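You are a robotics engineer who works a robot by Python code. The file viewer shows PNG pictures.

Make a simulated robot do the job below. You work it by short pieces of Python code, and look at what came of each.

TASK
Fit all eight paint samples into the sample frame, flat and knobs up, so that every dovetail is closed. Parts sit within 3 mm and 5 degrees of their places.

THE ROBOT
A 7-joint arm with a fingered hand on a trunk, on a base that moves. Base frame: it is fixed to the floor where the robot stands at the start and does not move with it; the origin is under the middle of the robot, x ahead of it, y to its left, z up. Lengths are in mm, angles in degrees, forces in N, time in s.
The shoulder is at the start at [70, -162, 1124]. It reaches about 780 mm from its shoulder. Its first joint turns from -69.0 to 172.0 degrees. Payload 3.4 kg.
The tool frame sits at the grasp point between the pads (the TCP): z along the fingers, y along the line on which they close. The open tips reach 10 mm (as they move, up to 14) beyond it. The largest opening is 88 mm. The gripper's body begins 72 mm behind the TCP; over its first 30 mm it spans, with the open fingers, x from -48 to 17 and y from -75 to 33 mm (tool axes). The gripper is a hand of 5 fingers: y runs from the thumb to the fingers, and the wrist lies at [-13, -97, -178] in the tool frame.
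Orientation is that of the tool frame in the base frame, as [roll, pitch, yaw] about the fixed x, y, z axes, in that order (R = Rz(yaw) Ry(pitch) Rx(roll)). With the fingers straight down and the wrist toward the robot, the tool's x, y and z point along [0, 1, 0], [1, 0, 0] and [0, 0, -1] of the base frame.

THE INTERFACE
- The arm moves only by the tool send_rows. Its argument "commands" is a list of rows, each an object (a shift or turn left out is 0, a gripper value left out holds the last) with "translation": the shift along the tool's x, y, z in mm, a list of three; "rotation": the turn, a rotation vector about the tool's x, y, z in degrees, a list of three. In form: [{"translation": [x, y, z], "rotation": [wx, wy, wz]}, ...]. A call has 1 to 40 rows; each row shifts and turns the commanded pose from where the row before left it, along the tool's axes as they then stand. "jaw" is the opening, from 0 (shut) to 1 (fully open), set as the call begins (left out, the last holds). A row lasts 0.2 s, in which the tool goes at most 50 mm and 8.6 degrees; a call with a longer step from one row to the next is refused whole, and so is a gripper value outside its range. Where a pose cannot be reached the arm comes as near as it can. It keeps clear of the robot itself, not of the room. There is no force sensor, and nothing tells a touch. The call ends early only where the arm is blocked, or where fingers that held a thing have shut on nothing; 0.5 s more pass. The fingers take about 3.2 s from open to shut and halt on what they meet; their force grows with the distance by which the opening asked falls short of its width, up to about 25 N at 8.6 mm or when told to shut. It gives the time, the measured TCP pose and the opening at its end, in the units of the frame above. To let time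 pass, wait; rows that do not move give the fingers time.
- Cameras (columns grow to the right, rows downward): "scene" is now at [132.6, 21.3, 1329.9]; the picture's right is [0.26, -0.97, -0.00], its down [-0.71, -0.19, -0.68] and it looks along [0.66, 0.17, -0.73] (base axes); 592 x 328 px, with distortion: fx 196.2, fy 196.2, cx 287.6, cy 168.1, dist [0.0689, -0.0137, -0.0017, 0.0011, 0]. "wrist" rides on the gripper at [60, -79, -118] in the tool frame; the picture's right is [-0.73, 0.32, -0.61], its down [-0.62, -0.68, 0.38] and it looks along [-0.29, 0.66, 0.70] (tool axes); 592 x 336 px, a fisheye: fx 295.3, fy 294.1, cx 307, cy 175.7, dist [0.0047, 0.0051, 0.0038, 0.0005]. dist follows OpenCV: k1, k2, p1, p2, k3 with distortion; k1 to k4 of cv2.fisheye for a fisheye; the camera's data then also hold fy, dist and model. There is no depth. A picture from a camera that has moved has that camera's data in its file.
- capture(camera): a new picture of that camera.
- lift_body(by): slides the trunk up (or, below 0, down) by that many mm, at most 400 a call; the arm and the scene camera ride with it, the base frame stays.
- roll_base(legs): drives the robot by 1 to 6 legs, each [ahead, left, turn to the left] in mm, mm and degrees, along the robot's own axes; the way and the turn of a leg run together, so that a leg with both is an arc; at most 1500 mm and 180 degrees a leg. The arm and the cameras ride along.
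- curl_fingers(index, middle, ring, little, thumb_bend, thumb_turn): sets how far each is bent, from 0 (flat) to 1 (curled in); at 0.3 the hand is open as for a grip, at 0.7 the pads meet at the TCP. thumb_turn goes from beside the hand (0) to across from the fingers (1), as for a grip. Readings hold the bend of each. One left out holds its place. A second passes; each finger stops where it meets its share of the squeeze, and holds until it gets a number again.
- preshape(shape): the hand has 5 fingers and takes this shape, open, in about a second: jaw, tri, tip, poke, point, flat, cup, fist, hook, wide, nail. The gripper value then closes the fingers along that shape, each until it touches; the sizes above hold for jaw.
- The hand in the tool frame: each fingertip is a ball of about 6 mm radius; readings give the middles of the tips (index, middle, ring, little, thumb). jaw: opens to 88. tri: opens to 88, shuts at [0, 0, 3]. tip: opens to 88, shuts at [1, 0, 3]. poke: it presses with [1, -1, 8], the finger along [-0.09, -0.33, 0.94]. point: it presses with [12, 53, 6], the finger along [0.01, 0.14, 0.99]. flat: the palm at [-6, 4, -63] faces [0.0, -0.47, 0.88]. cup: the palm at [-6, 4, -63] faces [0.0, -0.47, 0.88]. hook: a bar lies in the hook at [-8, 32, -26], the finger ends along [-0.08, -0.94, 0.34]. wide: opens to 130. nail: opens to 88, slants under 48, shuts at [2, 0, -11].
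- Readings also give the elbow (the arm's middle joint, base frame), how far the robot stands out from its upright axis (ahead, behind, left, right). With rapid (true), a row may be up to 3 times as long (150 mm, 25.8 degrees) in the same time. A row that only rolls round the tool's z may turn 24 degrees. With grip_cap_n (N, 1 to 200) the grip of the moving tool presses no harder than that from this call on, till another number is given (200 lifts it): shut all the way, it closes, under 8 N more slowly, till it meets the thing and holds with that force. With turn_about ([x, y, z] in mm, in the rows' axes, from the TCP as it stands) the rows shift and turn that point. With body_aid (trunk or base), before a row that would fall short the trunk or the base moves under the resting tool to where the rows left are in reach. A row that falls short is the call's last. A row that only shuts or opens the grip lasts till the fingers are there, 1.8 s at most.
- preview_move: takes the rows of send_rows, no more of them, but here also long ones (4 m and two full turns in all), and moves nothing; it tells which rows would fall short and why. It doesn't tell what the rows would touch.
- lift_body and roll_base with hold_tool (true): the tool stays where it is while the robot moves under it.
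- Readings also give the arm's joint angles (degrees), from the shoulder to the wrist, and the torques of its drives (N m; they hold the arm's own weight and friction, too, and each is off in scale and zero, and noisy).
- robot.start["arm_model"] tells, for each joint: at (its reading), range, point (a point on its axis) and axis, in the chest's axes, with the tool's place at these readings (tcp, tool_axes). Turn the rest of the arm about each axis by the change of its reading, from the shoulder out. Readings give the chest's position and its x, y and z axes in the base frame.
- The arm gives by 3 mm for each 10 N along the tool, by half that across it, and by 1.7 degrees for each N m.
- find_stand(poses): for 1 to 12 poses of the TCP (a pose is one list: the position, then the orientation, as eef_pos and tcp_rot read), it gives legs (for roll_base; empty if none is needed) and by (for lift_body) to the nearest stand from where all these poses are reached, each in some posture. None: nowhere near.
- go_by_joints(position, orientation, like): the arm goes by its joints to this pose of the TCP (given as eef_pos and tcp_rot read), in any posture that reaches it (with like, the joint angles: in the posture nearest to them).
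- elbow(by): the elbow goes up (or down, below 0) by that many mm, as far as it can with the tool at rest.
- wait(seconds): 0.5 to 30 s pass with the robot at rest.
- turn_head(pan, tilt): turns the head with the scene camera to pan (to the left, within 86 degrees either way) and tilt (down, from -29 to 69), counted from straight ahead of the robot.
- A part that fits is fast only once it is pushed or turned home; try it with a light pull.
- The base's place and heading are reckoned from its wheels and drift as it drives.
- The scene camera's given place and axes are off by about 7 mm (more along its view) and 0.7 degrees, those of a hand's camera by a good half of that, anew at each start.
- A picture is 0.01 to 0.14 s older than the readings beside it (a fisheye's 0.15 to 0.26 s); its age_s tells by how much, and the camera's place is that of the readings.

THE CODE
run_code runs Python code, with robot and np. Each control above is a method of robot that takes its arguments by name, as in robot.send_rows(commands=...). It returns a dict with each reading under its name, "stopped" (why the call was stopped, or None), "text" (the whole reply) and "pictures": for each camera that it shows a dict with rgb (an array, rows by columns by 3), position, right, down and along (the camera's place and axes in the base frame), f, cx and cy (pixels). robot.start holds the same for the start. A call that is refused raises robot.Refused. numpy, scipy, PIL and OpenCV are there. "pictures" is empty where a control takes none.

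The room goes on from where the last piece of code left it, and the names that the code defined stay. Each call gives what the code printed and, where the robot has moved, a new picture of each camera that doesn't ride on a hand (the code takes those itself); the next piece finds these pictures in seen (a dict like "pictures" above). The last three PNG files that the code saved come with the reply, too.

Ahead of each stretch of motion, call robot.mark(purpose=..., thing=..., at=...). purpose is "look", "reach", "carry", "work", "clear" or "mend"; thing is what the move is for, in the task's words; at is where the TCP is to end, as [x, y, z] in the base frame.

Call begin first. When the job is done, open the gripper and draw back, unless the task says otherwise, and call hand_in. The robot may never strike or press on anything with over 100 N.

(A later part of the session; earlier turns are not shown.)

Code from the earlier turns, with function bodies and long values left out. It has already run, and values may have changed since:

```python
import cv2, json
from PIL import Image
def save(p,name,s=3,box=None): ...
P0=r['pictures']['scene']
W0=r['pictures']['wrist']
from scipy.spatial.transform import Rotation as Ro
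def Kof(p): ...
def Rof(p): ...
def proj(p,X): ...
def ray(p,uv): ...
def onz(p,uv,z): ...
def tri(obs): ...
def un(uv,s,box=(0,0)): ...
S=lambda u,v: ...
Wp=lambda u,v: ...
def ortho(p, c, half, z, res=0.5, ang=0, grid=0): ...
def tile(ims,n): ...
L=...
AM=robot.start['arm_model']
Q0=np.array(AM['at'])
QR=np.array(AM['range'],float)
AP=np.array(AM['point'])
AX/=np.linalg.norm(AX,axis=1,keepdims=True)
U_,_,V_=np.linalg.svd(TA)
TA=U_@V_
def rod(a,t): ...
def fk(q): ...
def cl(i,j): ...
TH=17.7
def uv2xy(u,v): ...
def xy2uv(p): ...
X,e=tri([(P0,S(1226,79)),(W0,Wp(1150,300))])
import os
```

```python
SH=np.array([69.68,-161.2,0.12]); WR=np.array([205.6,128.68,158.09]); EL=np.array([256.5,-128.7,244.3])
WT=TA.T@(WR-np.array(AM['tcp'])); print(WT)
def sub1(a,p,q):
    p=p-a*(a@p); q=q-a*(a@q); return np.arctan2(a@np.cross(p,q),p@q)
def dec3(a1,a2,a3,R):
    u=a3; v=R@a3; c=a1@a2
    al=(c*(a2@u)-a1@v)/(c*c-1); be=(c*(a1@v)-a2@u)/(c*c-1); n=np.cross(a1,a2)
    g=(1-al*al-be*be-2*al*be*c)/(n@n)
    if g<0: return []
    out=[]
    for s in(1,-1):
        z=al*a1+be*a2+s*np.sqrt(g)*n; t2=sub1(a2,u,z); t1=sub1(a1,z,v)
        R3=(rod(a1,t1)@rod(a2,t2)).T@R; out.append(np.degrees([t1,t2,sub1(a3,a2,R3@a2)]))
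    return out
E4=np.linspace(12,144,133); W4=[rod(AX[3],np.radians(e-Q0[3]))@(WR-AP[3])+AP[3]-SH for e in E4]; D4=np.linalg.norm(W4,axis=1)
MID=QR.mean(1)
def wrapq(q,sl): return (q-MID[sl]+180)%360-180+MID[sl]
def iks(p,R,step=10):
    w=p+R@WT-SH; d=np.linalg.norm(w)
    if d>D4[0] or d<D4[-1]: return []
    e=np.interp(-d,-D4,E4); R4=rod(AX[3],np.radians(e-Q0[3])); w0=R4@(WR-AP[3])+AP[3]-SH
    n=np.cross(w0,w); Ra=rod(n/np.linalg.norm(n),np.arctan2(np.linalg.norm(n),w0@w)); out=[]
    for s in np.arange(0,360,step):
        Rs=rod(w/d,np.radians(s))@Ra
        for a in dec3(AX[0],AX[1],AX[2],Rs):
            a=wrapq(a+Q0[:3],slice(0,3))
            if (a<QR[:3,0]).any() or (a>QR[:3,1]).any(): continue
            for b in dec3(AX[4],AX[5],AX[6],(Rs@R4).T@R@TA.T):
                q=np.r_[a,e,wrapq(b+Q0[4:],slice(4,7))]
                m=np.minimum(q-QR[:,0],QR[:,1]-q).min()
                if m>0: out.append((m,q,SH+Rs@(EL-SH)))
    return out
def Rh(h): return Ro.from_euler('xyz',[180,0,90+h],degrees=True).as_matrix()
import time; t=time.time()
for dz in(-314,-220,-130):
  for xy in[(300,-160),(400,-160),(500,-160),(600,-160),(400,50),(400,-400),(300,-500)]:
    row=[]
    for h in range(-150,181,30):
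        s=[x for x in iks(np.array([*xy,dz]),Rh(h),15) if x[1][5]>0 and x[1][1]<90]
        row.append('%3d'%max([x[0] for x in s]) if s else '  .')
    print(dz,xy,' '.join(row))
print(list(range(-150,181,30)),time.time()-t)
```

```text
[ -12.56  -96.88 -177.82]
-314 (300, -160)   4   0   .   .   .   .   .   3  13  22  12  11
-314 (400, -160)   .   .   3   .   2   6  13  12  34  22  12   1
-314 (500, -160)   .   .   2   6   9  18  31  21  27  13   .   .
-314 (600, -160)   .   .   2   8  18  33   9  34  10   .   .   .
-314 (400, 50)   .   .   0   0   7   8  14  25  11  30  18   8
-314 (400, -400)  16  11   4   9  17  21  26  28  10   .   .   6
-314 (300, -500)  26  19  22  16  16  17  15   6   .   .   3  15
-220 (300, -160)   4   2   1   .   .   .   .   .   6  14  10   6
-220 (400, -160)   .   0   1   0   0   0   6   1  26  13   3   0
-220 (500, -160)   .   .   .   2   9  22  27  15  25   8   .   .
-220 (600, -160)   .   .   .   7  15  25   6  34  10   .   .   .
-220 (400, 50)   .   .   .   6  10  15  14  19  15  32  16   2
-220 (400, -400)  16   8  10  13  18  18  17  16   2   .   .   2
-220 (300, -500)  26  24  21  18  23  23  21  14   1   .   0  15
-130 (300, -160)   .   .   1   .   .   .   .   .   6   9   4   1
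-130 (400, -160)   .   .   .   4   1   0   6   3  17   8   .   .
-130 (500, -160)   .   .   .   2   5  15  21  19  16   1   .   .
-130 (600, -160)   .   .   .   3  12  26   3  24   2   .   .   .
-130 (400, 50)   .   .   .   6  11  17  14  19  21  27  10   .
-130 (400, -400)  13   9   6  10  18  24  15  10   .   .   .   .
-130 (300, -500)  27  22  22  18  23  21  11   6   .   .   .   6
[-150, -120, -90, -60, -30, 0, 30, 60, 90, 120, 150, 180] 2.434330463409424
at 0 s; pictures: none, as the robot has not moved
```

```python
def rodv(a,t):
    K=np.array([[0,-a[2],a[1]],[a[2],0,-a[0]],[-a[1],a[0],0]]); return np.eye(3)+np.sin(t)[:,None,None]*K+(1-np.cos(t))[:,None,None]*(K@K)
def sub1v(a,p,q):
    p=p-(p@a)[...,None]*a; q=q-(q@a)[...,None]*a; K=np.array([[0,-a[2],a[1]],[a[2],0,-a[0]],[-a[1],a[0],0]])
    return np.arctan2(((p@K.T)*q).sum(-1),(p*q).sum(-1))
def dec3v(a1,a2,a3,R,s):
    u=a3; v=R@a3; c=a1@a2
    al=(c*(a2@u)-v@a1)/(c*c-1); be=(c*(v@a1)-a2@u)/(c*c-1); n=np.cross(a1,a2)
    g=np.maximum((1-al*al-be*be-2*al*be*c)/(n@n),0)
    z=al[:,None]*a1+be[:,None]*a2+s*np.sign(u@n)*np.sqrt(g)[:,None]*n; t2=sub1v(a2,u,z); t1=sub1v(a1,z,v)
    R3=(rodv(a1,t1)@rodv(a2,t2)).transpose(0,2,1)@R
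    return np.degrees(np.stack([t1,t2,sub1v(a3,a2,R3@a2)],1))
SW=np.radians(np.arange(0,360,5.))
def ikv(p,R):
    w=p+R@WT-SH; d=np.linalg.norm(w)
    if d>D4[0] or d<D4[-1]: return None
    e=np.interp(-d,-D4,E4); R4=rod(AX[3],np.radians(e-Q0[3])); w0=R4@(WR-AP[3])+AP[3]-SH
    n=np.cross(w0,w); Ra=rod(n/np.linalg.norm(n),np.arctan2(np.linalg.norm(n),w0@w))
    Rs=rodv(w/d,SW)@Ra
    a=dec3v(AX[0],AX[1],AX[2],Rs,1); b=dec3v(AX[4],AX[5],AX[6],(Rs@R4).transpose(0,2,1)@(R@TA.T),1)
    q=wrapq(np.c_[a,np.full(len(a),e-Q0[3]),b]+Q0,slice(0,7))
    m=np.minimum(q-QR[:,0],QR[:,1]-q); m[:,3]=np.minimum(m[:,3],e-22)
    return m.min(1),q,SH+Rs@(EL-SH)
def best(p,R):
    r=ikv(np.array(p,float),R)
    if r is None: return -30,None,None
    i=r[0].argmax(); return r[0][i],r[1][i],r[2][i]
t=time.time()
GX=np.arange(120,761,40);GY=np.arange(-760,361,40);GH=np.arange(-180,181,15);GZ=[-380,-300,-220]
TB=np.full((3,len(GX),len(GY),len(GH)),-30.)
RH=[Rh(h) for h in GH]
for k,z in enumerate(GZ):
  for i,x in enumerate(GX):
    for j,y in enumerate(GY):
      for l,R in enumerate(RH): TB[k,i,j,l]=max(-30,best((x,y,z),R)[0])
print(time.time()-t)
from scipy.interpolate import RegularGridInterpolator as RGI
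FI=[RGI((GX,GY,GH),TB[k],bounds_error=False,fill_value=-30) for k in range(3)]
JOB=dict(white=((474,531),(21,488),-132,(0,100)),blue=((358,479),(21,552),92,(-120,60)),red=((337,596),(151,488),98,(-60,10)),
 yellow=((398,802),(216,488),94,(-15,60)),greyA=((284,775),(151,552),180,(-58,-45)),greyB=((284,775),(151,552),-180,(70,100)),
 green=((-301,542),(86,488),-112,(-60,75)),pink=((-316,712),(86,552),0,(-60,30)),tealA=((-296,817),(216,552),180,(-100,0)),tealB=((-296,817),(216,552),-180,(-20,10)))
def marg(st,pt,h,k):
    a=np.radians(st[2]); d=np.array(pt)-st[:2]; x=-d[0]*np.sin(a)+d[1]*np.cos(a); y=-d[0]*np.cos(a)-d[1]*np.sin(a)
    return FI[k](np.c_[np.full(len(h),x),np.full(len(h),y),(h-st[2]+180)%360-180])
res=[]
for u in range(-520,400,40):
  for v in(130,170,210,250):
    for a in range(-45,91,15):
      st=np.array([u,v,a],float); o={}
      for n,(p,q,r,hr) in JOB.items():
        h=np.arange(hr[0],hr[1]+1,5.)
        m=np.array([np.minimum(marg(st,p,h,k),marg(st,q,h+r,k)) for k in range(3)])
        k,i=np.unravel_index(m.argmax(),m.shape); o[n]=(round(m[k,i]),int(h[i]),GZ[k])
      res.append((st,o))
for grp in[[n] for n in JOB]+[['white','blue','red'],['white','blue','red','yellow'],['white','blue','red','yellow','greyA'],['blue','red','yellow','greyA'],['green','pink'],['green','pink','tealB']]:
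    rs=sorted(res,key=lambda r:-min(r[1][n][0] for n in grp))
    print(grp)
    for st,o in rs[:2]+[r for r in rs if r[0][1]<=210][:1]: print('   ',st,[o[n] for n in grp])
```

```text
7.912972450256348
['white']
    [ 40. 250.  15.] [(16, 0, -300)]
    [ 80. 250.  15.] [(16, 0, -300)]
    [ 40. 210.  15.] [(14, 0, -300)]
['blue']
    [-280.  250.  -15.] [(37, -15, -380)]
    [-280.  130.    0.] [(35, -45, -380)]
    [-280.  130.    0.] [(35, -45, -380)]
['red']
    [-280.  250.  -30.] [(36, -45, -380)]
    [-280.  250.  -15.] [(36, -45, -380)]
    [-240.  130.  -15.] [(36, -50, -300)]
['yellow']
    [360. 130.  45.] [(34, 60, -380)]
    [280. 130.  30.] [(33, 45, -380)]
    [360. 130.  45.] [(34, 60, -380)]
['greyA']
    [280. 130.  60.] [(29, -58, -380)]
    [360. 130.  75.] [(29, -58, -380)]
    [280. 130.  60.] [(29, -58, -380)]
['greyB']
    [240. 130.  75.] [(19, 70, -380)]
    [280. 130.  75.] [(19, 70, -300)]
    [240. 130.  75.] [(19, 70, -380)]
['green']
    [-520.  210.  -45.] [(35, 65, -380)]
    [-440.  130.  -30.] [(35, 75, -300)]
    [-520.  210.  -45.] [(35, 65, -380)]
['pink']
    [-440.  130.  -15.] [(37, 15, -300)]
    [-480.  170.  -15.] [(36, 15, -300)]
    [-440.  130.  -15.] [(37, 15, -300)]
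['tealA']
    [-160.  170.   30.] [(22, 0, -300)]
    [-120.  170.   30.] [(22, 0, -300)]
    [-160.  170.   30.] [(22, 0, -300)]
['tealB']
    [-280.  250.   15.] [(25, 10, -300)]
    [-160.  170.   30.] [(25, 10, -220)]
    [-160.  170.   30.] [(25, 10, -220)]
['white', 'blue', 'red']
    [  0. 250.   0.] [(15, 0, -220), (19, 45, -300), (16, 10, -380)]
    [-80. 250. -15.] [(14, 0, -220), (32, 25, -380), (26, 0, -380)]
    [ 40. 210.  15.] [(14, 0, -300), (23, 45, -380), (14, 5, -380)]
['white', 'blue', 'red', 'yellow']
    [  0. 250.   0.] [(15, 0, -220), (19, 45, -300), (16, 10, -380), (23, 30, -380)]
    [-80. 250. -15.] [(14, 0, -220), (32, 25, -380), (26, 0, -380), (19, -15, -300)]
    [ 40. 210.  15.] [(14, 0, -300), (23, 45, -380), (14, 5, -380), (22, 35, -380)]
['white', 'blue', 'red', 'yellow', 'greyA']
    [  0. 250.   0.] [(15, 0, -220), (19, 45, -300), (16, 10, -380), (23, 30, -380), (17, -48, -380)]
    [-80. 250. -15.] [(14, 0, -220), (32, 25, -380), (26, 0, -380), (19, -15, -300), (22, -53, -380)]
    [ 40. 210.  15.] [(14, 0, -300), (23, 45, -380), (14, 5, -380), (22, 35, -380), (16, -48, -380)]
['blue', 'red', 'yellow', 'greyA']
    [-40. 210.   0.] [(23, 45, -220), (24, 5, -380), (26, -15, -380), (23, -48, -380)]
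    [-40. 250. -15.] [(32, 30, -380), (23, 0, -380), (25, -15, -380), (22, -48, -380)]
    [-40. 210.   0.] [(23, 45, -220), (24, 5, -380), (26, -15, -380), (23, -48, -380)]
['green', 'pink']
    [-480.  170.  -15.] [(32, 75, -300), (36, 15, -300)]
    [-480.  210.  -30.] [(32, 75, -300), (34, 15, -300)]
    [-480.  170.  -15.] [(32, 75, -300), (36, 15, -300)]
['green', 'pink', 'tealB']
    [-360.  250.    0.] [(12, 75, -380), (21, 30, -220), (16, 10, -300)]
    [-200.  130.   15.] [(12, -25, -220), (19, 30, -380), (14, 10, -300)]
    [-200.  130.   15.] [(12, -25, -220), (19, 30, -380), (14, 10, -300)]
at 0 s; pictures: none, as the robot has not moved
```

```python
ST={k:v for k,v in robot.start.items()}
def pose(r=None):
    r=r or ST; return np.array(r['eef_pos'],float),Ro.from_euler('xyz',r['tcp_rot'],degrees=True).as_matrix()
def head(R): return np.degrees(np.arctan2(R[1,1],R[0,1]))
def rows_from(seq,p=None,R=None):
    if p is None: p,R=pose()
    rows=[]
    for p2,R2 in seq:
        rows.append(dict(translation=[float(x) for x in R.T@(p2-p)],rotation=[float(x) for x in Ro.from_matrix(R.T@R2).as_rotvec(degrees=True)])); p,R=np.array(p2,float),R2
    return rows
def rel(st,pt,h,z):
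    a=np.radians(st[2]); d=np.array(pt)-np.array(st[:2]); return np.array([-d[0]*np.sin(a)+d[1]*np.cos(a),-d[0]*np.cos(a)-d[1]*np.sin(a),z]),h-st[2]
def dp(wps,n=6):
    # wps: (p in chest frame, heading); best bottleneck margin with a continuous posture
    seq=[wps[0]]+[(a[0]+(b[0]-a[0])*t,a[1]+(b[1]-a[1])*t) for a,b in zip(wps,wps[1:]) for t in np.linspace(0,1,1+max(1,int(max(np.linalg.norm(b[0]-a[0])/30,abs(b[1]-a[1])/8))))[1:]]
    val=None; hist=[]
    for p,h in seq:
        r=ikv(p,Rh(h))
        if r is None: return -99,None
        m,q,el=r; m=np.minimum(m,(np.linalg.norm(el-[50,0,200],axis=1)-170)/3)
        if val is None: val=m; bk=None
        else:
            D=np.abs(q[:,None]-qp[None]).max(-1); M=np.where(D<22,val[None]-D*1e-3,-99); bk=M.argmax(1); val=np.minimum(m,M.max(1))
        qp=q; hist.append((q,el,bk))
    i=(val+1e-3*m).argmax(); v=val[i]; out=[]
    for q,el,bk in hist[::-1]:
        out.append(np.r_[q[i],el[i]]); i=bk[i] if bk is not None else i
    return v,np.array(out[::-1])
def job(st,n,h,dz,up=70):
    p,q,r,_=JOB[n]; return [rel(st,p,h,dz),rel(st,p,h,dz+up),rel(st,q,h+r,dz+up),rel(st,q,h+r,dz)]
for st in[(-40,210,0),(-80,210,-15),(-40,210,-15),(0,170,0),(0,130,-15),(60,130,-30)]:
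  print(st)
  for n,hs in dict(white=(0,20,40,80,100,120),blue=(-40,-20,0,20,40),red=(-40,-20,0,10),yellow=(-15,0,15,30,45),greyA=(-58,-48)).items():
    print('  ',n,[(h,[int(dp(job(st,n,h,dz,130 if n in('yellow','greyA') else 50))[0]) for dz in(-400,-320)]) for h in hs])
st=(-40,210,0)
w=job(st,'white',0,-320,50)
print(robot.preview_move(commands=rows_from([(p+[0,0,1123],Rh(h)) for p,h in [w[1]]+w]))['text'])
```

```text
(-40, 210, 0)
   white [(0, [-99, -99]), (20, [-99, -99]), (40, [-99, -99]), (80, [-99, -99]), (100, [-99, -99]), (120, [-99, -99])]
   blue [(-40, [-1, -99]), (-20, [0, -99]), (0, [8, -1]), (20, [18, 10]), (40, [14, 2])]
   red [(-40, [-3, -99]), (-20, [0, 3]), (0, [3, 5]), (10, [7, 5])]
   yellow [(-15, [2, 7]), (0, [8, 7]), (15, [-99, 7]), (30, [-99, -99]), (45, [-99, -99])]
   greyA [(-58, [-99, -5]), (-48, [3, 0])]
(-80, 210, -15)
   white [(0, [-99, -99]), (20, [-99, -99]), (40, [-99, -99]), (80, [-99, -99]), (100, [-99, -99]), (120, [-99, -99])]
   blue [(-40, [1, 0]), (-20, [8, -4]), (0, [7, -1]), (20, [24, 17]), (40, [25, 13])]
   red [(-40, [0, 0]), (-20, [1, 2]), (0, [4, 1]), (10, [10, 1])]
   yellow [(-15, [-99, 0]), (0, [-99, -99]), (15, [-99, -99]), (30, [-99, -99]), (45, [-99, -99])]
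   greyA [(-58, [-99, -99]), (-48, [-9, -5])]
(-40, 210, -15)
   white [(0, [-99, -99]), (20, [-99, -99]), (40, [-99, -99]), (80, [-99, -99]), (100, [-99, -99]), (120, [-99, -99])]
   blue [(-40, [-4, -99]), (-20, [10, 1]), (0, [4, -6]), (20, [18, 9]), (40, [27, 16])]
   red [(-40, [6, 3]), (-20, [-2, -2]), (0, [1, -4]), (10, [5, -3])]
   yellow [(-15, [-99, 3]), (0, [-99, 7]), (15, [-99, -99]), (30, [-99, -99]), (45, [-99, -99])]
   greyA [(-58, [-99, -99]), (-48, [-99, -12])]
(0, 170, 0)
   white [(0, [-99, -99]), (20, [-99, -99]), (40, [-99, -99]), (80, [-99, -99]), (100, [-46, -99]), (120, [-38, -99])]
   blue [(-40, [-8, -99]), (-20, [6, -99]), (0, [1, -11]), (20, [15, 5]), (40, [23, 8])]
   red [(-40, [5, 1]), (-20, [0, 0]), (0, [1, 2]), (10, [3, 2])]
   yellow [(-15, [2, 5]), (0, [-99, 5]), (15, [-99, 9]), (30, [-99, -99]), (45, [-99, -99])]
   greyA [(-58, [-99, -99]), (-48, [-99, -4])]
(0, 130, -15)
   white [(0, [-7, -1]), (20, [-99, -99]), (40, [-99, -99]), (80, [-99, -99]), (100, [-99, -99]), (120, [-99, -99])]
   blue [(-40, [1, 9]), (-20, [-7, -22]), (0, [-1, -17]), (20, [10, 1]), (40, [19, 18])]
   red [(-40, [13, 9]), (-20, [-7, -9]), (0, [0, -8]), (10, [4, -4])]
   yellow [(-15, [-99, -99]), (0, [-99, -99]), (15, [-99, -99]), (30, [-99, -99]), (45, [-99, -99])]
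   greyA [(-58, [-99, -99]), (-48, [-99, -99])]
(60, 130, -30)
   white [(0, [-23, -20]), (20, [-99, -99]), (40, [-99, -99]), (80, [-99, -99]), (100, [-99, -99]), (120, [-99, -99])]
   blue [(-40, [9, 11]), (-20, [-20, -28]), (0, [-4, -18]), (20, [1, -5]), (40, [-99, -3])]
   red [(-40, [16, 18]), (-20, [-23, -27]), (0, [-1, -12]), (10, [3, -6])]
   yellow [(-15, [-99, -99]), (0, [-99, -99]), (15, [-99, -99]), (30, [-99, -99]), (45, [-99, -99])]
   greyA [(-58, [-99, -99]), (-48, [-99, -99])]
would fall short: row 1, 2, 3, 4 (row 1: joint 4 at its end (1 is at the shoulder); short by 557.0 mm and 0.0 degrees; another posture of the arm reaches the last pose; with body_aid the robot looks for a place from which the rows are in reach)
fingertips at the last pose, as now bent (base frame): [[249.0, -101.0, 800.0], [237.0, -92.0, 799.0], [227.0, -83.0, 802.0], [219.0, -73.0, 818.0], [311.0, -24.0, 801.0]]
at 0 s; pictures: scene
```

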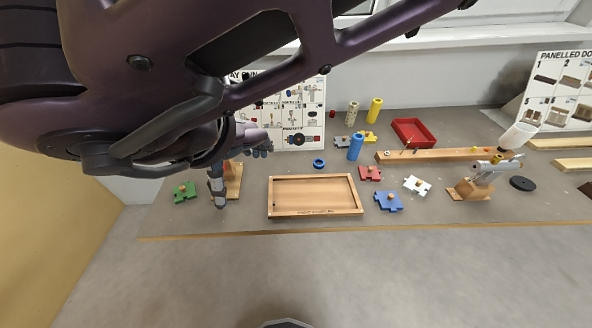

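```python
for p in[(560,-160,-400),(560,-160,-300),(480,-360,-400),(480,-360,-300),(540,0,-300)]:
    print(p)
    for h in range(-100,141,20):
        m,q,el=best(p,Rh(h))
        if q is not None: print('  ',h,int(m),q.round(0),el.round(0))
```

```text
(560, -160, -400)
   -100 3 [  81.    2. -142.   43.  -80.   78.  -36.] [ 374. -162.  -57.]
   -80 7 [  85.    8. -140.   61.  -96.   71.  -38.] [ 375. -194.  -35.]
   -60 11 [  86.   15. -136.   74. -114.   67.  -43.] [ 370. -230.  -30.]
   -40 16 [  85.   23. -130.   82. -131.   63.  -54.] [ 356. -272.  -36.]
   -20 19 [  80.   32. -122.   87. -144.   56.  -72.] [ 333. -314.  -53.]
   0 16 [  76.   38. -115.   88. -147.   43.  -94.] [ 311. -343.  -66.]
   20 29 [  61.   43.  -89.   84. -134.   37. -140.] [ 274. -363. -114.]
   40 17 [  32.   28.  -29.   76. -127.   61.  154.] [ 227. -301. -226.]
   60 42 [ 69.  39. -99.  65. -62.  34. 125.] [ 300. -346.  -93.]
   80 26 [  72.   32. -108.   49.  -39.   50.   91.] [ 326. -312.  -86.]
   100 -6 [ 67.  16. -94.  15. -49.  78.  67.] [ 346. -234. -117.]
(560, -160, -300)
   -100 0 [  99.    6. -143.   62.  -74.   82.  -33.] [ 376. -184.   36.]
   -80 4 [ 101.   12. -139.   76.  -91.   77.  -38.] [ 371. -215.   47.]
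   -60 8 [ 103.   17. -139.   87. -105.   70.  -45.] [ 363. -242.   57.]
   -40 13 [ 101.   26. -133.   95. -121.   66.  -57.] [ 349. -286.   46.]
   -20 20 [  97.   35. -125.   99. -132.   60.  -75.] [ 327. -331.   23.]
   0 28 [  89.   44. -113.  100. -135.   52. -102.] [ 300. -367.  -11.]
   20 38 [  86.   48. -109.   96. -124.   39. -132.] [ 286. -381.  -20.]
   40 6 [  39.   34.  -30.   89. -124.   73.  166.] [ 244. -327. -194.]
   60 34 [  86.   45. -109.   79.  -63.   37.  137.] [ 296. -371.  -21.]
   80 30 [  88.   39. -113.   66.  -41.   50.  104.] [ 317. -345.  -16.]
   100 15 [  91.   28. -128.   50.  -22.   66.   76.] [ 347. -298.   -5.]
   120 -5 [  88.   14. -150.   26.   -2.   87.   52.] [ 370. -229.  -24.]
(480, -360, -400)
   -100 9 [ 86. -14. 134.  77.  26.  26. -94.] [371. -98. -32.]
   -80 11 [  87.   45. -135.   87. -123.   69.  -38.] [ 294. -373.  -21.]
   -60 16 [  83.   53. -128.   94. -139.   65.  -51.] [ 261. -402.  -31.]
   -40 14 [  85.   58. -132.   97. -150.   52.  -63.] [ 240. -418.  -24.]
   -20 12 [  34.   66.  -62.   96. -151.   49. -110.] [ 152. -438. -109.]
   0 28 [  31.   68.  -58.   92. -135.   35. -142.] [ 142. -443. -105.]
   20 19 [   9.   42.   -0.   84. -122.   61.  153.] [ 119. -369. -224.]
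   40 51 [ 60.  67. -94.  74. -53.  30. 117.] [ 185. -440.  -68.]
   60 35 [  69.   61. -108.   61.  -32.   45.   86.] [ 221. -424.  -63.]
   80 18 [  74.   51. -123.   44.  -19.   62.   63.] [ 265. -392.  -63.]
   100 -7 [  70.   34. -154.   15.   10.   86.   41.] [ 310. -328. -100.]
(480, -360, -300)
   -100 7 [104. -14. 139.  90.  15.  26. -95.] [365. -94.  63.]
   -80 6 [ 106.  -14.  141.   99.   38.    8. -135.] [362. -94.  75.]
   -60 8 [106. -14. 138. 106. 140.  16. 107.] [363. -96.  74.]
   -40 17 [  99.   68. -127.  109. -139.   63.  -78.] [ 197. -443.   11.]
   -20 25 [  86.   75. -111.  108. -138.   51. -104.] [ 161. -457.  -11.]
   0 34 [  71.   79.  -93.  104. -125.   39. -137.] [ 140. -461.  -25.]
   20 14 [104.   6. 133.  97. 115.  67.  47.] [ 369. -202.   65.]
   40 37 [  80.   75. -103.   87.  -63.   38.  134.] [ 159. -457.  -18.]
   60 30 [  87.   70. -112.   75.  -44.   50.  103.] [ 189. -446.  -12.]
   80 17 [  93.   60. -126.   63.  -30.   64.   77.] [ 232. -424.    1.]
   100 3 [  96.   49. -142.   50.  -17.   77.   54.] [ 279. -388.    9.]
   120 -8 [  93.   39. -151.   37.  -12.   90.   35.] [ 313. -351.   -1.]
   140 -17 [  90.   31. -163.   29.   -9.   98.   16.] [ 336. -317.  -13.]
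(540, 0, -300)
   -100 -7 [  94.  -20. -151.   41.  -55.   89.  -33.] [358. -50.   8.]
   -80 1 [ 100.  -15. -145.   59.  -71.   79.  -36.] [364. -73.  38.]
   -60 7 [ 102.   -9. -139.   74.  -88.   73.  -40.] [ 369. -105.   52.]
   -40 10 [ 101.   -1. -133.   85. -106.   70.  -47.] [ 374. -146.   51.]
   -20 15 [ 101.    6. -132.   93. -120.   63.  -58.] [ 374. -182.   51.]
   0 21 [  97.   16. -125.   98. -131.   57.  -76.] [ 369. -233.   29.]
   20 30 [  90.   24. -115.   98. -134.   49. -103.] [ 357. -276.   -4.]
   40 34 [  85.   29. -107.   94. -121.   39. -138.] [ 345. -298.  -28.]
   60 8 [ 103.   18. -139.   87.  -55.   11.  161.] [ 361. -248.   56.]
   80 38 [  86.   25. -109.   76.  -61.   39.  134.] [ 354. -281.  -25.]
   100 28 [  90.   17. -119.   62.  -35.   51.   99.] [ 368. -242.   -9.]
   120 12 [  91.    6. -133.   44.  -16.   69.   72.] [ 378. -184.   -6.]
at 0 s; pictures: none, as the robot has not moved
```

```python
def ikv(p,R):
    w=p+R@WT-SH; d=np.linalg.norm(w)
    if d>D4[0] or d<D4[-1]: return None
    e=np.interp(-d,-D4,E4); R4=rod(AX[3],np.radians(e-Q0[3])); w0=R4@(WR-AP[3])+AP[3]-SH
    n=np.cross(w0,w); Ra=rod(n/np.linalg.norm(n),np.arctan2(np.linalg.norm(n),w0@w))
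    Rs=rodv(w/d,SW)@Ra
    a=dec3v(AX[0],AX[1],AX[2],Rs,1); b=dec3v(AX[4],AX[5],AX[6],(Rs@R4).transpose(0,2,1)@(R@TA.T),-1)
    q=wrapq(np.c_[a,np.full(len(a),e-Q0[3]),b]+Q0,slice(0,7))
    m=np.minimum(q-QR[:,0],QR[:,1]-q); m[:,3]=np.minimum(m[:,3],e-22)
    return m.min(1),q,SH+Rs@(EL-SH)
for k,z in enumerate(GZ):
  for i,x in enumerate(GX):
    for j,y in enumerate(GY):
      for l,R in enumerate(RH): TB[k,i,j,l]=max(-30,best((x,y,z),R)[0])
FI=[RGI((GX,GY,GH),TB[k],bounds_error=False,fill_value=-30) for k in range(3)]
JOB['white']=((474,531),(21,488),-132,(0,120))
res=[]
for u in range(-560,400,40):
  for v in(90,130,170,210,250):
    for a in range(-60,91,15):
      st=np.array([u,v,a],float); o={}
      for n,(p,q,r,hr) in JOB.items():
        h=np.arange(hr[0],hr[1]+1,5.)
        m=np.array([np.minimum(marg(st,p,h,k),marg(st,q,h+r,k)) for k in range(3)]); m=np.minimum(m[:2],m[1:])
        m[:,(np.abs(h-a)>130)|(np.abs(h+r-a)>130)]=-30
        k,i=np.unravel_index(m.argmax(),m.shape); o[n]=(round(m[k,i]),int(h[i]),GZ[k])
      res.append((st,o))
for grp in[[n] for n in JOB]+[['white','blue'],['white','blue','red'],['blue','red','yellow'],['red','yellow','greyA'],['blue','red','yellow','greyA'],['green','pink'],['pink','tealA'],['green','pink','tealA']]:
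    rs=sorted(res,key=lambda r:-min(r[1][n][0] for n in grp))
    print(grp)
    for st,o in rs[:2]+[r for r in rs if r[0][1]<=210][:1]: print('   ',st,[o[n]+(int(dp(job(st,n,o[n][1],o[n][2],130 if n not in('white','blue','red') else 50))[0]),) for n in grp])
```

```text
['white']
    [  0. 250.   0.] [(14, 5, -300, -99)]
    [  0. 210.   0.] [(13, 5, -300, -99)]
    [  0. 210.   0.] [(13, 5, -300, -99)]
['blue']
    [-280.  130.  -15.] [(41, -45, -380, 41)]
    [-240.   90.  -15.] [(41, -40, -380, 42)]
    [-280.  130.  -15.] [(41, -45, -380, 41)]
['red']
    [-200.  130.  -15.] [(36, -40, -380, 37)]
    [-120.  130.  -30.] [(36, -30, -380, 37)]
    [-200.  130.  -15.] [(36, -40, -380, 37)]
['yellow']
    [360. 130.  15.] [(36, 25, -380, 33)]
    [320. 170.   0.] [(34, 25, -380, 31)]
    [360. 130.  15.] [(36, 25, -380, 33)]
['greyA']
    [320.  90.  60.] [(33, -58, -380, -1)]
    [360.  90.  60.] [(31, -58, -380, 4)]
    [320.  90.  60.] [(33, -58, -380, -1)]
['greyB']
    [160. 250.  15.] [(11, 70, -300, -99)]
    [200. 250.  15.] [(11, 70, -300, -11)]
    [200. 210.  15.] [(8, 70, -380, -22)]
['green']
    [-520.   90.  -15.] [(39, 65, -380, 31)]
    [-480.  130.  -15.] [(39, 75, -380, 32)]
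    [-520.   90.  -15.] [(39, 65, -380, 31)]
['pink']
    [-320.  130.    0.] [(39, 30, -380, 29)]
    [-400.   90.    0.] [(38, 15, -380, 34)]
    [-320.  130.    0.] [(39, 30, -380, 29)]
['tealA']
    [-120.  210.   30.] [(14, -20, -380, -25)]
    [-80. 210.  30.] [(14, -20, -380, -22)]
    [-120.  210.   30.] [(14, -20, -380, -25)]
['tealB']
    [-560.   90.  -60.] [(-30, -20, -380, -99)]
    [-560.   90.  -45.] [(-30, -20, -380, -99)]
    [-560.   90.  -60.] [(-30, -20, -380, -99)]
['white', 'blue']
    [  0. 210.   0.] [(13, 5, -300, -99), (15, 30, -380, 14)]
    [-80. 250. -15.] [(12, 0, -300, -99), (24, 15, -380, 18)]
    [  0. 210.   0.] [(13, 5, -300, -99), (15, 30, -380, 14)]
['white', 'blue', 'red']
    [  0. 210.   0.] [(13, 5, -300, -99), (15, 30, -380, 14), (13, 10, -380, 15)]
    [-80. 250. -15.] [(12, 0, -300, -99), (24, 15, -380, 18), (19, 10, -380, 22)]
    [  0. 210.   0.] [(13, 5, -300, -99), (15, 30, -380, 14), (13, 10, -380, 15)]
['blue', 'red', 'yellow']
    [-40. 210. -15.] [(24, 20, -380, 21), (23, 10, -380, 26), (18, -10, -300, 17)]
    [120.  90.  15.] [(18, 50, -380, 20), (26, 10, -380, 26), (19, 0, -300, 18)]
    [-40. 210. -15.] [(24, 20, -380, 21), (23, 10, -380, 26), (18, -10, -300, 17)]
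['red', 'yellow', 'greyA']
    [120.  90.  30.] [(19, 10, -380, 22), (19, 5, -380, 14), (23, -58, -380, 7)]
    [ 40. 130.  15.] [(20, 10, -380, 23), (18, -10, -380, 13), (18, -48, -380, 14)]
    [120.  90.  30.] [(19, 10, -380, 22), (19, 5, -380, 14), (23, -58, -380, 7)]
['blue', 'red', 'yellow', 'greyA']
    [  0. 170.   0.] [(20, 30, -380, 20), (21, 10, -380, 23), (17, -15, -380, 13), (17, -53, -380, 14)]
    [ 40. 130.   0.] [(22, 35, -380, 24), (28, 10, -380, 30), (17, -15, -300, 15), (17, -53, -380, 15)]
    [  0. 170.   0.] [(20, 30, -380, 20), (21, 10, -380, 23), (17, -15, -380, 13), (17, -53, -380, 14)]
['green', 'pink']
    [-440.  130.  -15.] [(35, 75, -380, 26), (35, 5, -380, 32)]
    [-480.  130.  -15.] [(39, 75, -380, 32), (34, 5, -300, 28)]
    [-440.  130.  -15.] [(35, 75, -380, 26), (35, 5, -380, 32)]
['pink', 'tealA']
    [-160.  170.   30.] [(11, 30, -380, 0), (11, -20, -380, -27)]
    [-240.  250.   15.] [(11, 30, -380, -99), (9, -35, -380, -28)]
    [-160.  170.   30.] [(11, 30, -380, 0), (11, -20, -380, -27)]
['green', 'pink', 'tealA']
    [-240.  250.    0.] [(-1, -10, -380, -99), (15, 30, -380, 0), (0, -50, -300, -25)]
    [-200.  130.   30.] [(2, 15, -380, -99), (14, 15, -380, 0), (-1, -20, -380, -32)]
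    [-200.  130.   30.] [(2, 15, -380, -99), (14, 15, -380, 0), (-1, -20, -380, -32)]
at 0 s; pictures: none, as the robot has not moved
```

```python
print('gun stand',xy2uv(onz(P0,[un((1338,567),3),un((1360,600),3),un((1472,597),3)],783)))
for nm,px in dict(nose=(1420,497),inlet=(1497,468),hook=(1565,463),tail=(1567,495),cup=(1580,382)).items():
    print(nm,[(z,xy2uv(onz(P0,[un(px,3)],z))[0].round(0)) for z in(880,900,920,940,960)])
JOB['whiteB']=((474,531),(21,488),228,(-120,-70))
for st in[(40,130,0),(40,170,0),(0,170,0),(40,210,0),(80,170,0),(80,170,-15),(40,210,-15),(80,210,-15),(40,130,15),(0,170,15)]:
  print(st)
  for n,hs in dict(whiteB=(-110,-100,-90,-80),blue=(20,35),red=(0,10),yellow=(-15,0,15),greyA=(-58,-48)).items():
    print('  ',n,[(h,[int(dp(job(st,n,h,dz,120 if n in('yellow','greyA') else 50))[0]) for dz in(-480,-420,-360,-300)]) for h in hs])
```

```text
gun stand [[566.98 517.74]
 [563.67 474.39]
 [677.08 473.8 ]]
nose [(880, array([598., 531.])), (900, array([572., 514.])), (920, array([546., 496.])), (940, array([521., 478.])), (960, array([495., 460.]))]
inlet [(880, array([699., 567.])), (900, array([669., 548.])), (920, array([639., 529.])), (940, array([608., 509.])), (960, array([578., 490.]))]
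hook [(880, array([769., 571.])), (900, array([736., 551.])), (920, array([703., 532.])), (940, array([669., 512.])), (960, array([636., 493.]))]
tail [(880, array([734., 526.])), (900, array([702., 509.])), (920, array([671., 491.])), (940, array([639., 474.])), (960, array([607., 456.]))]
cup [(880, array([896., 703.])), (900, array([857., 678.])), (920, array([818., 653.])), (940, array([779., 627.])), (960, array([740., 602.]))]
(40, 130, 0)
   whiteB [(-110, [8, 2, -1, -7]), (-100, [10, 4, 0, -7]), (-90, [13, 6, 1, -6]), (-80, [14, 9, 3, -10])]
   blue [(20, [33, 23, 16, 11]), (35, [29, 29, 21, 16])]
   red [(0, [41, 31, 24, 20]), (10, [40, 35, 28, 24])]
   yellow [(-15, [-99, -99, 4, 15]), (0, [-99, -99, -99, 13]), (15, [-99, -99, -99, -99])]
   greyA [(-58, [-99, 4, 12, 10]), (-48, [-99, 16, 15, 12])]
(40, 170, 0)
   whiteB [(-110, [6, 0, -99, -99]), (-100, [7, 2, -4, -99]), (-90, [9, 4, -2, -99]), (-80, [11, 6, -10, -99])]
   blue [(20, [27, 17, 9, 4]), (35, [32, 22, 15, 10])]
   red [(0, [33, 23, 16, 11]), (10, [36, 27, 19, 15])]
   yellow [(-15, [-99, 13, 8, 7]), (0, [-99, 8, 14, 12]), (15, [-99, -99, 16, 17])]
   greyA [(-58, [11, 14, 10, 8]), (-48, [19, 17, 13, 11])]
(0, 170, 0)
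   whiteB [(-110, [9, 2, -4, -99]), (-100, [12, 4, -10, -99]), (-90, [14, 3, -8, -19]), (-80, [16, 5, -4, -11])]
   blue [(20, [30, 22, 15, 10]), (35, [32, 25, 18, 8])]
   red [(0, [35, 26, 18, 14]), (10, [38, 29, 21, 17])]
   yellow [(-15, [-99, 0, 13, 11]), (0, [-99, -99, 15, 7]), (15, [-99, -99, -99, 11])]
   greyA [(-58, [9, 15, 11, 9]), (-48, [18, 18, 14, 12])]
(40, 210, 0)
   whiteB [(-110, [5, -2, -99, -99]), (-100, [6, 0, -99, -99]), (-90, [8, 1, -99, -99]), (-80, [11, 0, -99, -99])]
   blue [(20, [22, 12, 3, -99]), (35, [26, 16, 8, 3])]
   red [(0, [26, 16, 8, 3]), (10, [29, 19, 11, 6])]
   yellow [(-15, [13, 6, 1, -99]), (0, [11, 10, 5, 4]), (15, [-99, 14, 9, 8])]
   greyA [(-58, [13, 11, 8, 7]), (-48, [15, 14, 11, 10])]
(80, 170, 0)
   whiteB [(-110, [3, -2, -99, -99]), (-100, [4, -1, -99, -99]), (-90, [5, 0, -99, -99]), (-80, [7, 3, -2, -99])]
   blue [(20, [23, 13, 4, -99]), (35, [27, 17, 9, 4])]
   red [(0, [30, 21, 13, 8]), (10, [34, 24, 17, 12])]
   yellow [(-15, [-99, 10, 5, 4]), (0, [-99, 15, 11, 9]), (15, [-99, 8, 16, 14])]
   greyA [(-58, [11, 12, 10, 8]), (-48, [17, 15, 13, 11])]
(80, 170, -15)
   whiteB [(-110, [3, 1, 0, -99]), (-100, [5, 2, 1, -99]), (-90, [6, 4, 1, 0]), (-80, [8, 5, 2, 0])]
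   blue [(20, [21, 18, 10, 4]), (35, [14, 19, 15, 10])]
   red [(0, [37, 29, 21, 17]), (10, [36, 32, 25, 20])]
   yellow [(-15, [-99, -99, 14, 13]), (0, [-99, -99, 10, 19]), (15, [-99, -99, -99, 13])]
   greyA [(-58, [-99, -99, 12, 11]), (-48, [-99, 12, 16, 14])]
(40, 210, -15)
   whiteB [(-110, [3, 0, -99, -99]), (-100, [5, 1, -1, -99]), (-90, [7, 3, 0, -99]), (-80, [9, 5, 1, -99])]
   blue [(20, [26, 16, 8, 3]), (35, [26, 21, 14, 9])]
   red [(0, [33, 23, 16, 11]), (10, [36, 27, 20, 15])]
   yellow [(-15, [-99, 13, 8, 6]), (0, [-99, 9, 13, 12]), (15, [-99, -99, 17, 17])]
   greyA [(-58, [8, 13, 12, 11]), (-48, [18, 16, 15, 14])]
(80, 210, -15)
   whiteB [(-110, [0, -2, -99, -99]), (-100, [1, -1, -99, -99]), (-90, [3, 0, -99, -99]), (-80, [6, 2, 0, -99])]
   blue [(20, [22, 12, 3, -99]), (35, [21, 16, 8, 3])]
   red [(0, [30, 21, 13, 8]), (10, [33, 24, 16, 12])]
   yellow [(-15, [-99, 10, 5, 4]), (0, [-99, 15, 11, 9]), (15, [-99, 9, 16, 14])]
   greyA [(-58, [5, 12, 11, 10]), (-48, [17, 15, 14, 13])]
(40, 130, 15)
   whiteB [(-110, [9, -4, -11, -99]), (-100, [11, -3, -7, -99]), (-90, [12, 1, -9, -99]), (-80, [14, 2, -6, -8])]
   blue [(20, [25, 19, 12, 7]), (35, [24, 19, 13, 6])]
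   red [(0, [34, 25, 17, 13]), (10, [37, 28, 21, 12])]
   yellow [(-15, [-99, 8, 11, 9]), (0, [-99, -99, 15, 8]), (15, [-99, -99, 3, 2])]
   greyA [(-58, [10, 12, 10, 6]), (-48, [19, 16, 13, 9])]
(0, 170, 15)
   whiteB [(-110, [9, -4, -99, -99]), (-100, [10, -4, -4, -99]), (-90, [13, 1, -6, -99]), (-80, [14, 3, -5, -9])]
   blue [(20, [21, 16, 11, 6]), (35, [20, 14, 10, 0])]
   red [(0, [29, 20, 12, 7]), (10, [30, 22, 15, 10])]
   yellow [(-15, [-99, 12, 8, 6]), (0, [-99, 11, 5, 0]), (15, [-99, -99, 1, -3])]
   greyA [(-58, [17, 12, 0, -5]), (-48, [20, 15, 4, -3])]
at 0 s; pictures: none, as the robot has not moved
```

```python
PICS=[]; STAND=0
def upd(r):
    global ST
    ST={**ST,**{k:v for k,v in r.items() if k!='pictures'}}
    print('t',r.get('t'),'stop',r['stopped'],'pos',ST['eef_pos'],'rot',ST['tcp_rot'],'gap',ST['finger_gap'],'q',ST['joint angles'],'chest',ST['chest position'],'base',ST['robot x, y, heading'])
    return r
def keep(p,cam,tag,st):
    p=dict(p); p.update(cam=cam,tag=tag,stand=STAND,tcp=pose(st),st={k:v for k,v in st.items() if k not in('pictures','text','arm_model')},id=len(PICS)); PICS.append(p); return p
P0=keep(P0,'scene','start',ST); W0=keep(W0,'wrist','start',ST)
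def cap(cam,tag=''):
    global ST
    r=robot.capture(camera=cam); ST={**ST,**{k:v for k,v in r.items() if k!='pictures'}}
    return keep(r['pictures'][cam],cam,tag,ST)
robot.mark(purpose='reach',thing='blue paint sample',at=[453,249,1106])
upd(robot.roll_base(legs=[[173,-3,17.7]]))
upd(robot.turn_head(pan=-22,tilt=58))
print(ST['text'])
time.sleep(0.5)
P1=cap('scene','S2'); W1=cap('wrist','S2')
save(P1,'a.png',3); save(W1,'b.png',3)
```

```text
t 1.9 stop None pos [419.6, 251.5, 1103.9] rot [-179.9, -0.2, 107.9] gap 87.8 q [142.7, -3.4, -92.6, 114.9, -77.1, 80.3, -63.2] chest [174.2, 25.2, 1124.2] base [174.6, 23.4, 17.9]
t 3.3 stop None pos [419.1, 250.2, 1103.7] rot [-180.0, -0.1, 107.7] gap 87.8 q [142.7, -3.4, -92.5, 114.9, -77.1, 80.3, -63.2] chest [173.8, 23.7, 1123.5] base [174.7, 23.4, 17.9]
t: 3.3
eef_pos: [419.1, 250.2, 1103.7]
tcp_rot: [-180.0, -0.1, 107.7]
finger_gap: 87.8
shape: jaw
bend: [0.3, 0.3, 0.3, 0.3, 0.3, 0.97]
fingertips: [[5.4, 49.1, 2.9], [-9.2, 50.0, 2.4], [-22.9, 49.5, 0.2], [-36.1, 48.4, -16.9], [0.0, -50.1, 1.3]]
joint angles: [142.7, -3.4, -92.5, 114.9, -77.1, 80.3, -63.2]
joint torques: [7.51, 4.94, 3.56, -3.27, -0.53, 0.14, -0.05]
elbow: [452.9, -5.5, 1365.1]
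trunk travel left (down, up): [-610.0, 330.0]
robot x, y, heading: [174.7, 23.4, 17.9]
stands out: [367.0, 261.0, 261.0, 261.0]
chest position: [173.8, 23.7, 1123.5]
chest axes: [[0.9527, 0.3039, -0.0003], [-0.3039, 0.9527, 0.0004], [0.0004, -0.0003, 1.0]]
head pan, tilt: [-22.0, 58.0]
at 3 s; pictures: scene, a.png, b.png
```

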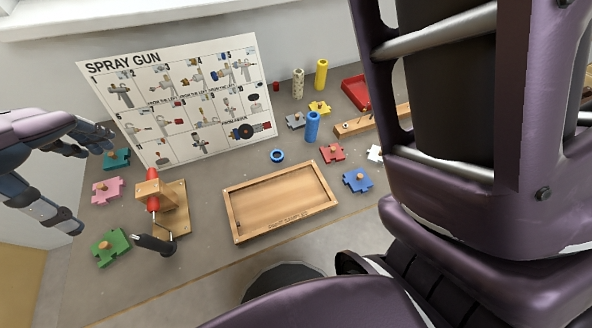

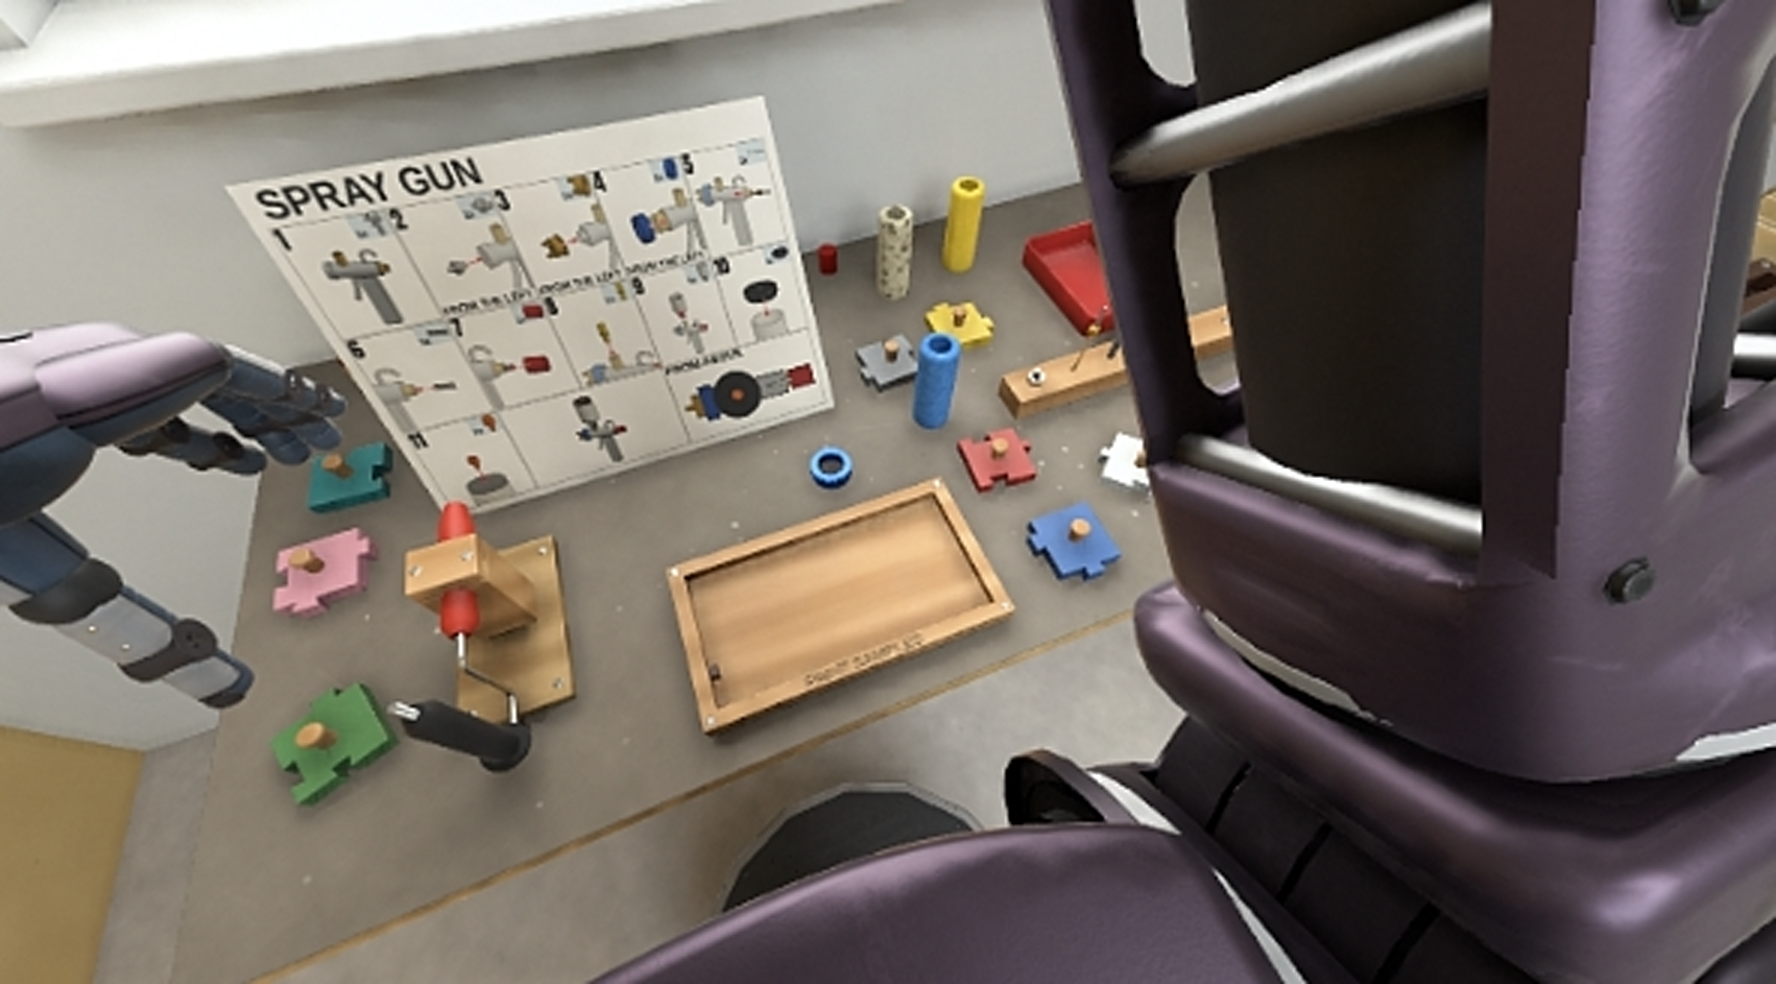

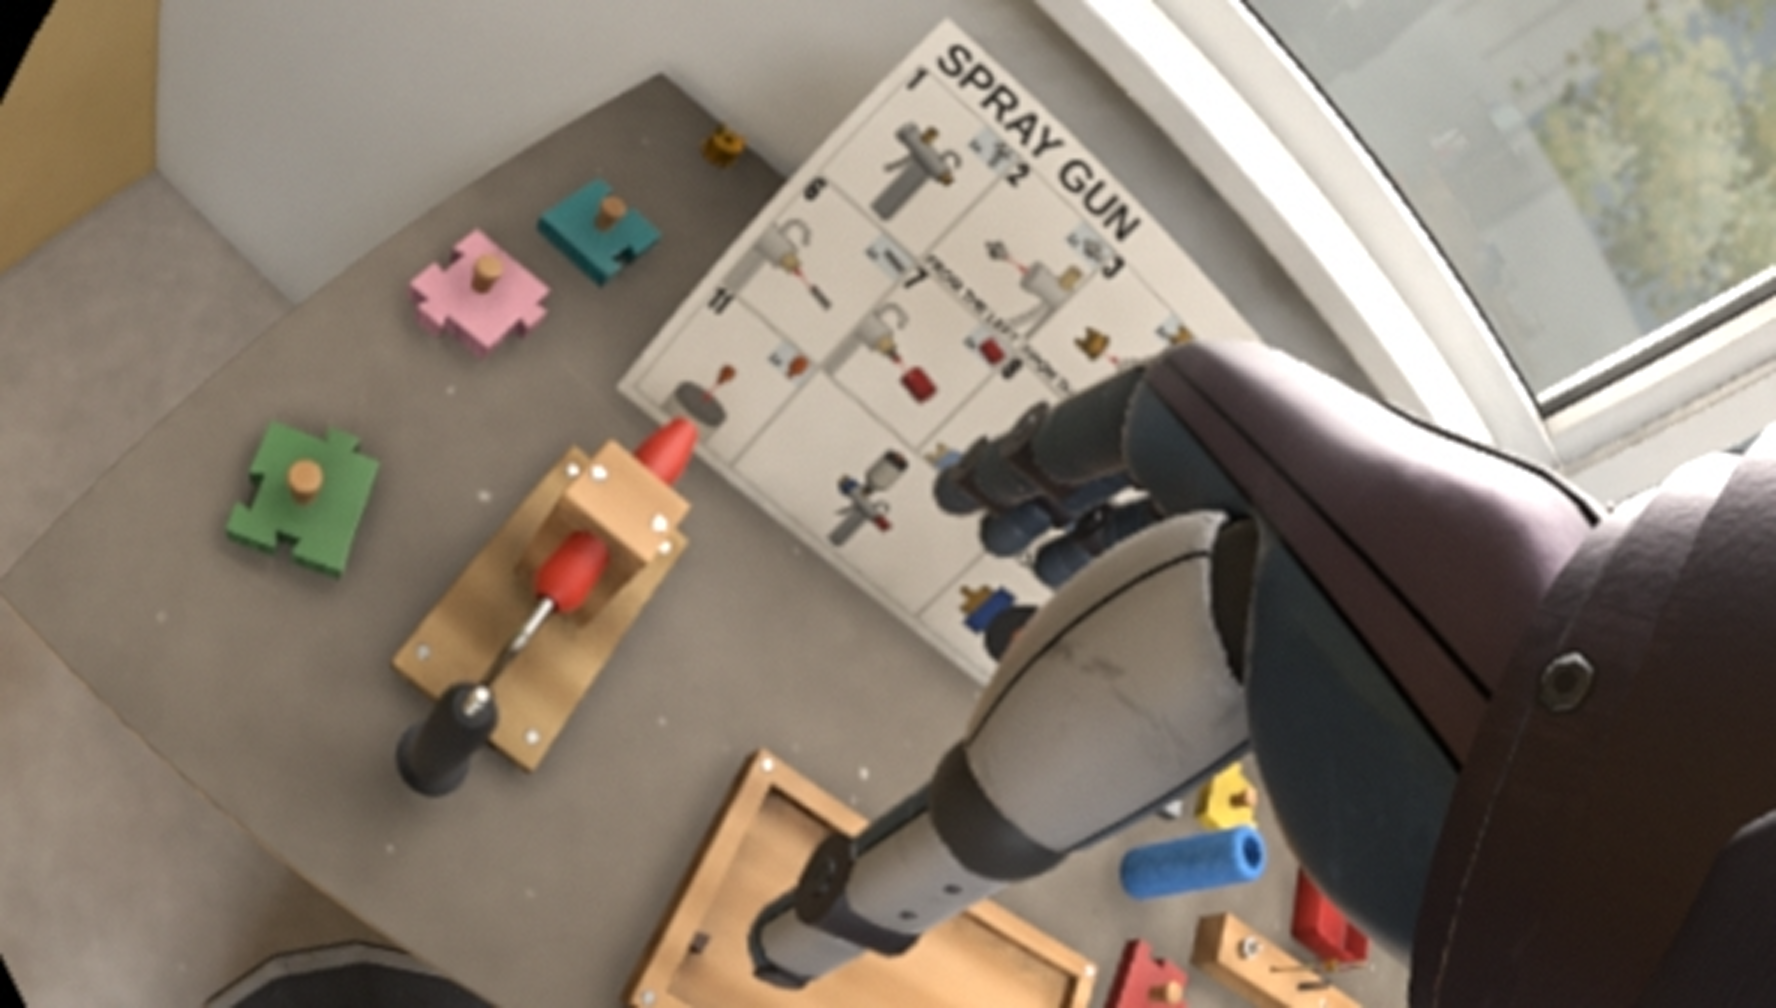

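```python
L=[(P1,(425,448)),(P1,(582,517)),(P1,(688,530)),(P1,(825,-35)),(P1,(885,-135)),(P1,(670,-140)),(P1,(650,-290)),(P1,(565,-195)),(W1,(425,448)),(W1,(582,517)),(W1,(688,530)),(W1,(460,130))]
Image.fromarray(tile([ortho(p,c,60,790,0.33,17.7) for p,c in L],4)).save('a.png')
save(P1,'b.png',8,(210,55,400,255))
print(P1['position'],W1['position'])
for w in(W0,W1):
    p,R=w['tcp']; print(R.T@(w['position']-p),(R.T@Rof(w)).round(4).tolist())
```

```text
[ 294.4   33.7 1314.9] [ 325.7  284.  1221. ]
[  60.5   -79.3  -115.89] [[-0.7243, -0.6251, -0.2908], [0.3245, -0.6813, 0.6561], [-0.6083, 0.3809, 0.6964]]
[  60.8   -78.7  -117.19] [[-0.7254, -0.6249, -0.2887], [0.3253, -0.6808, 0.6563], [-0.6066, 0.3822, 0.6971]]
at 3 s; pictures: a.png, b.png
```

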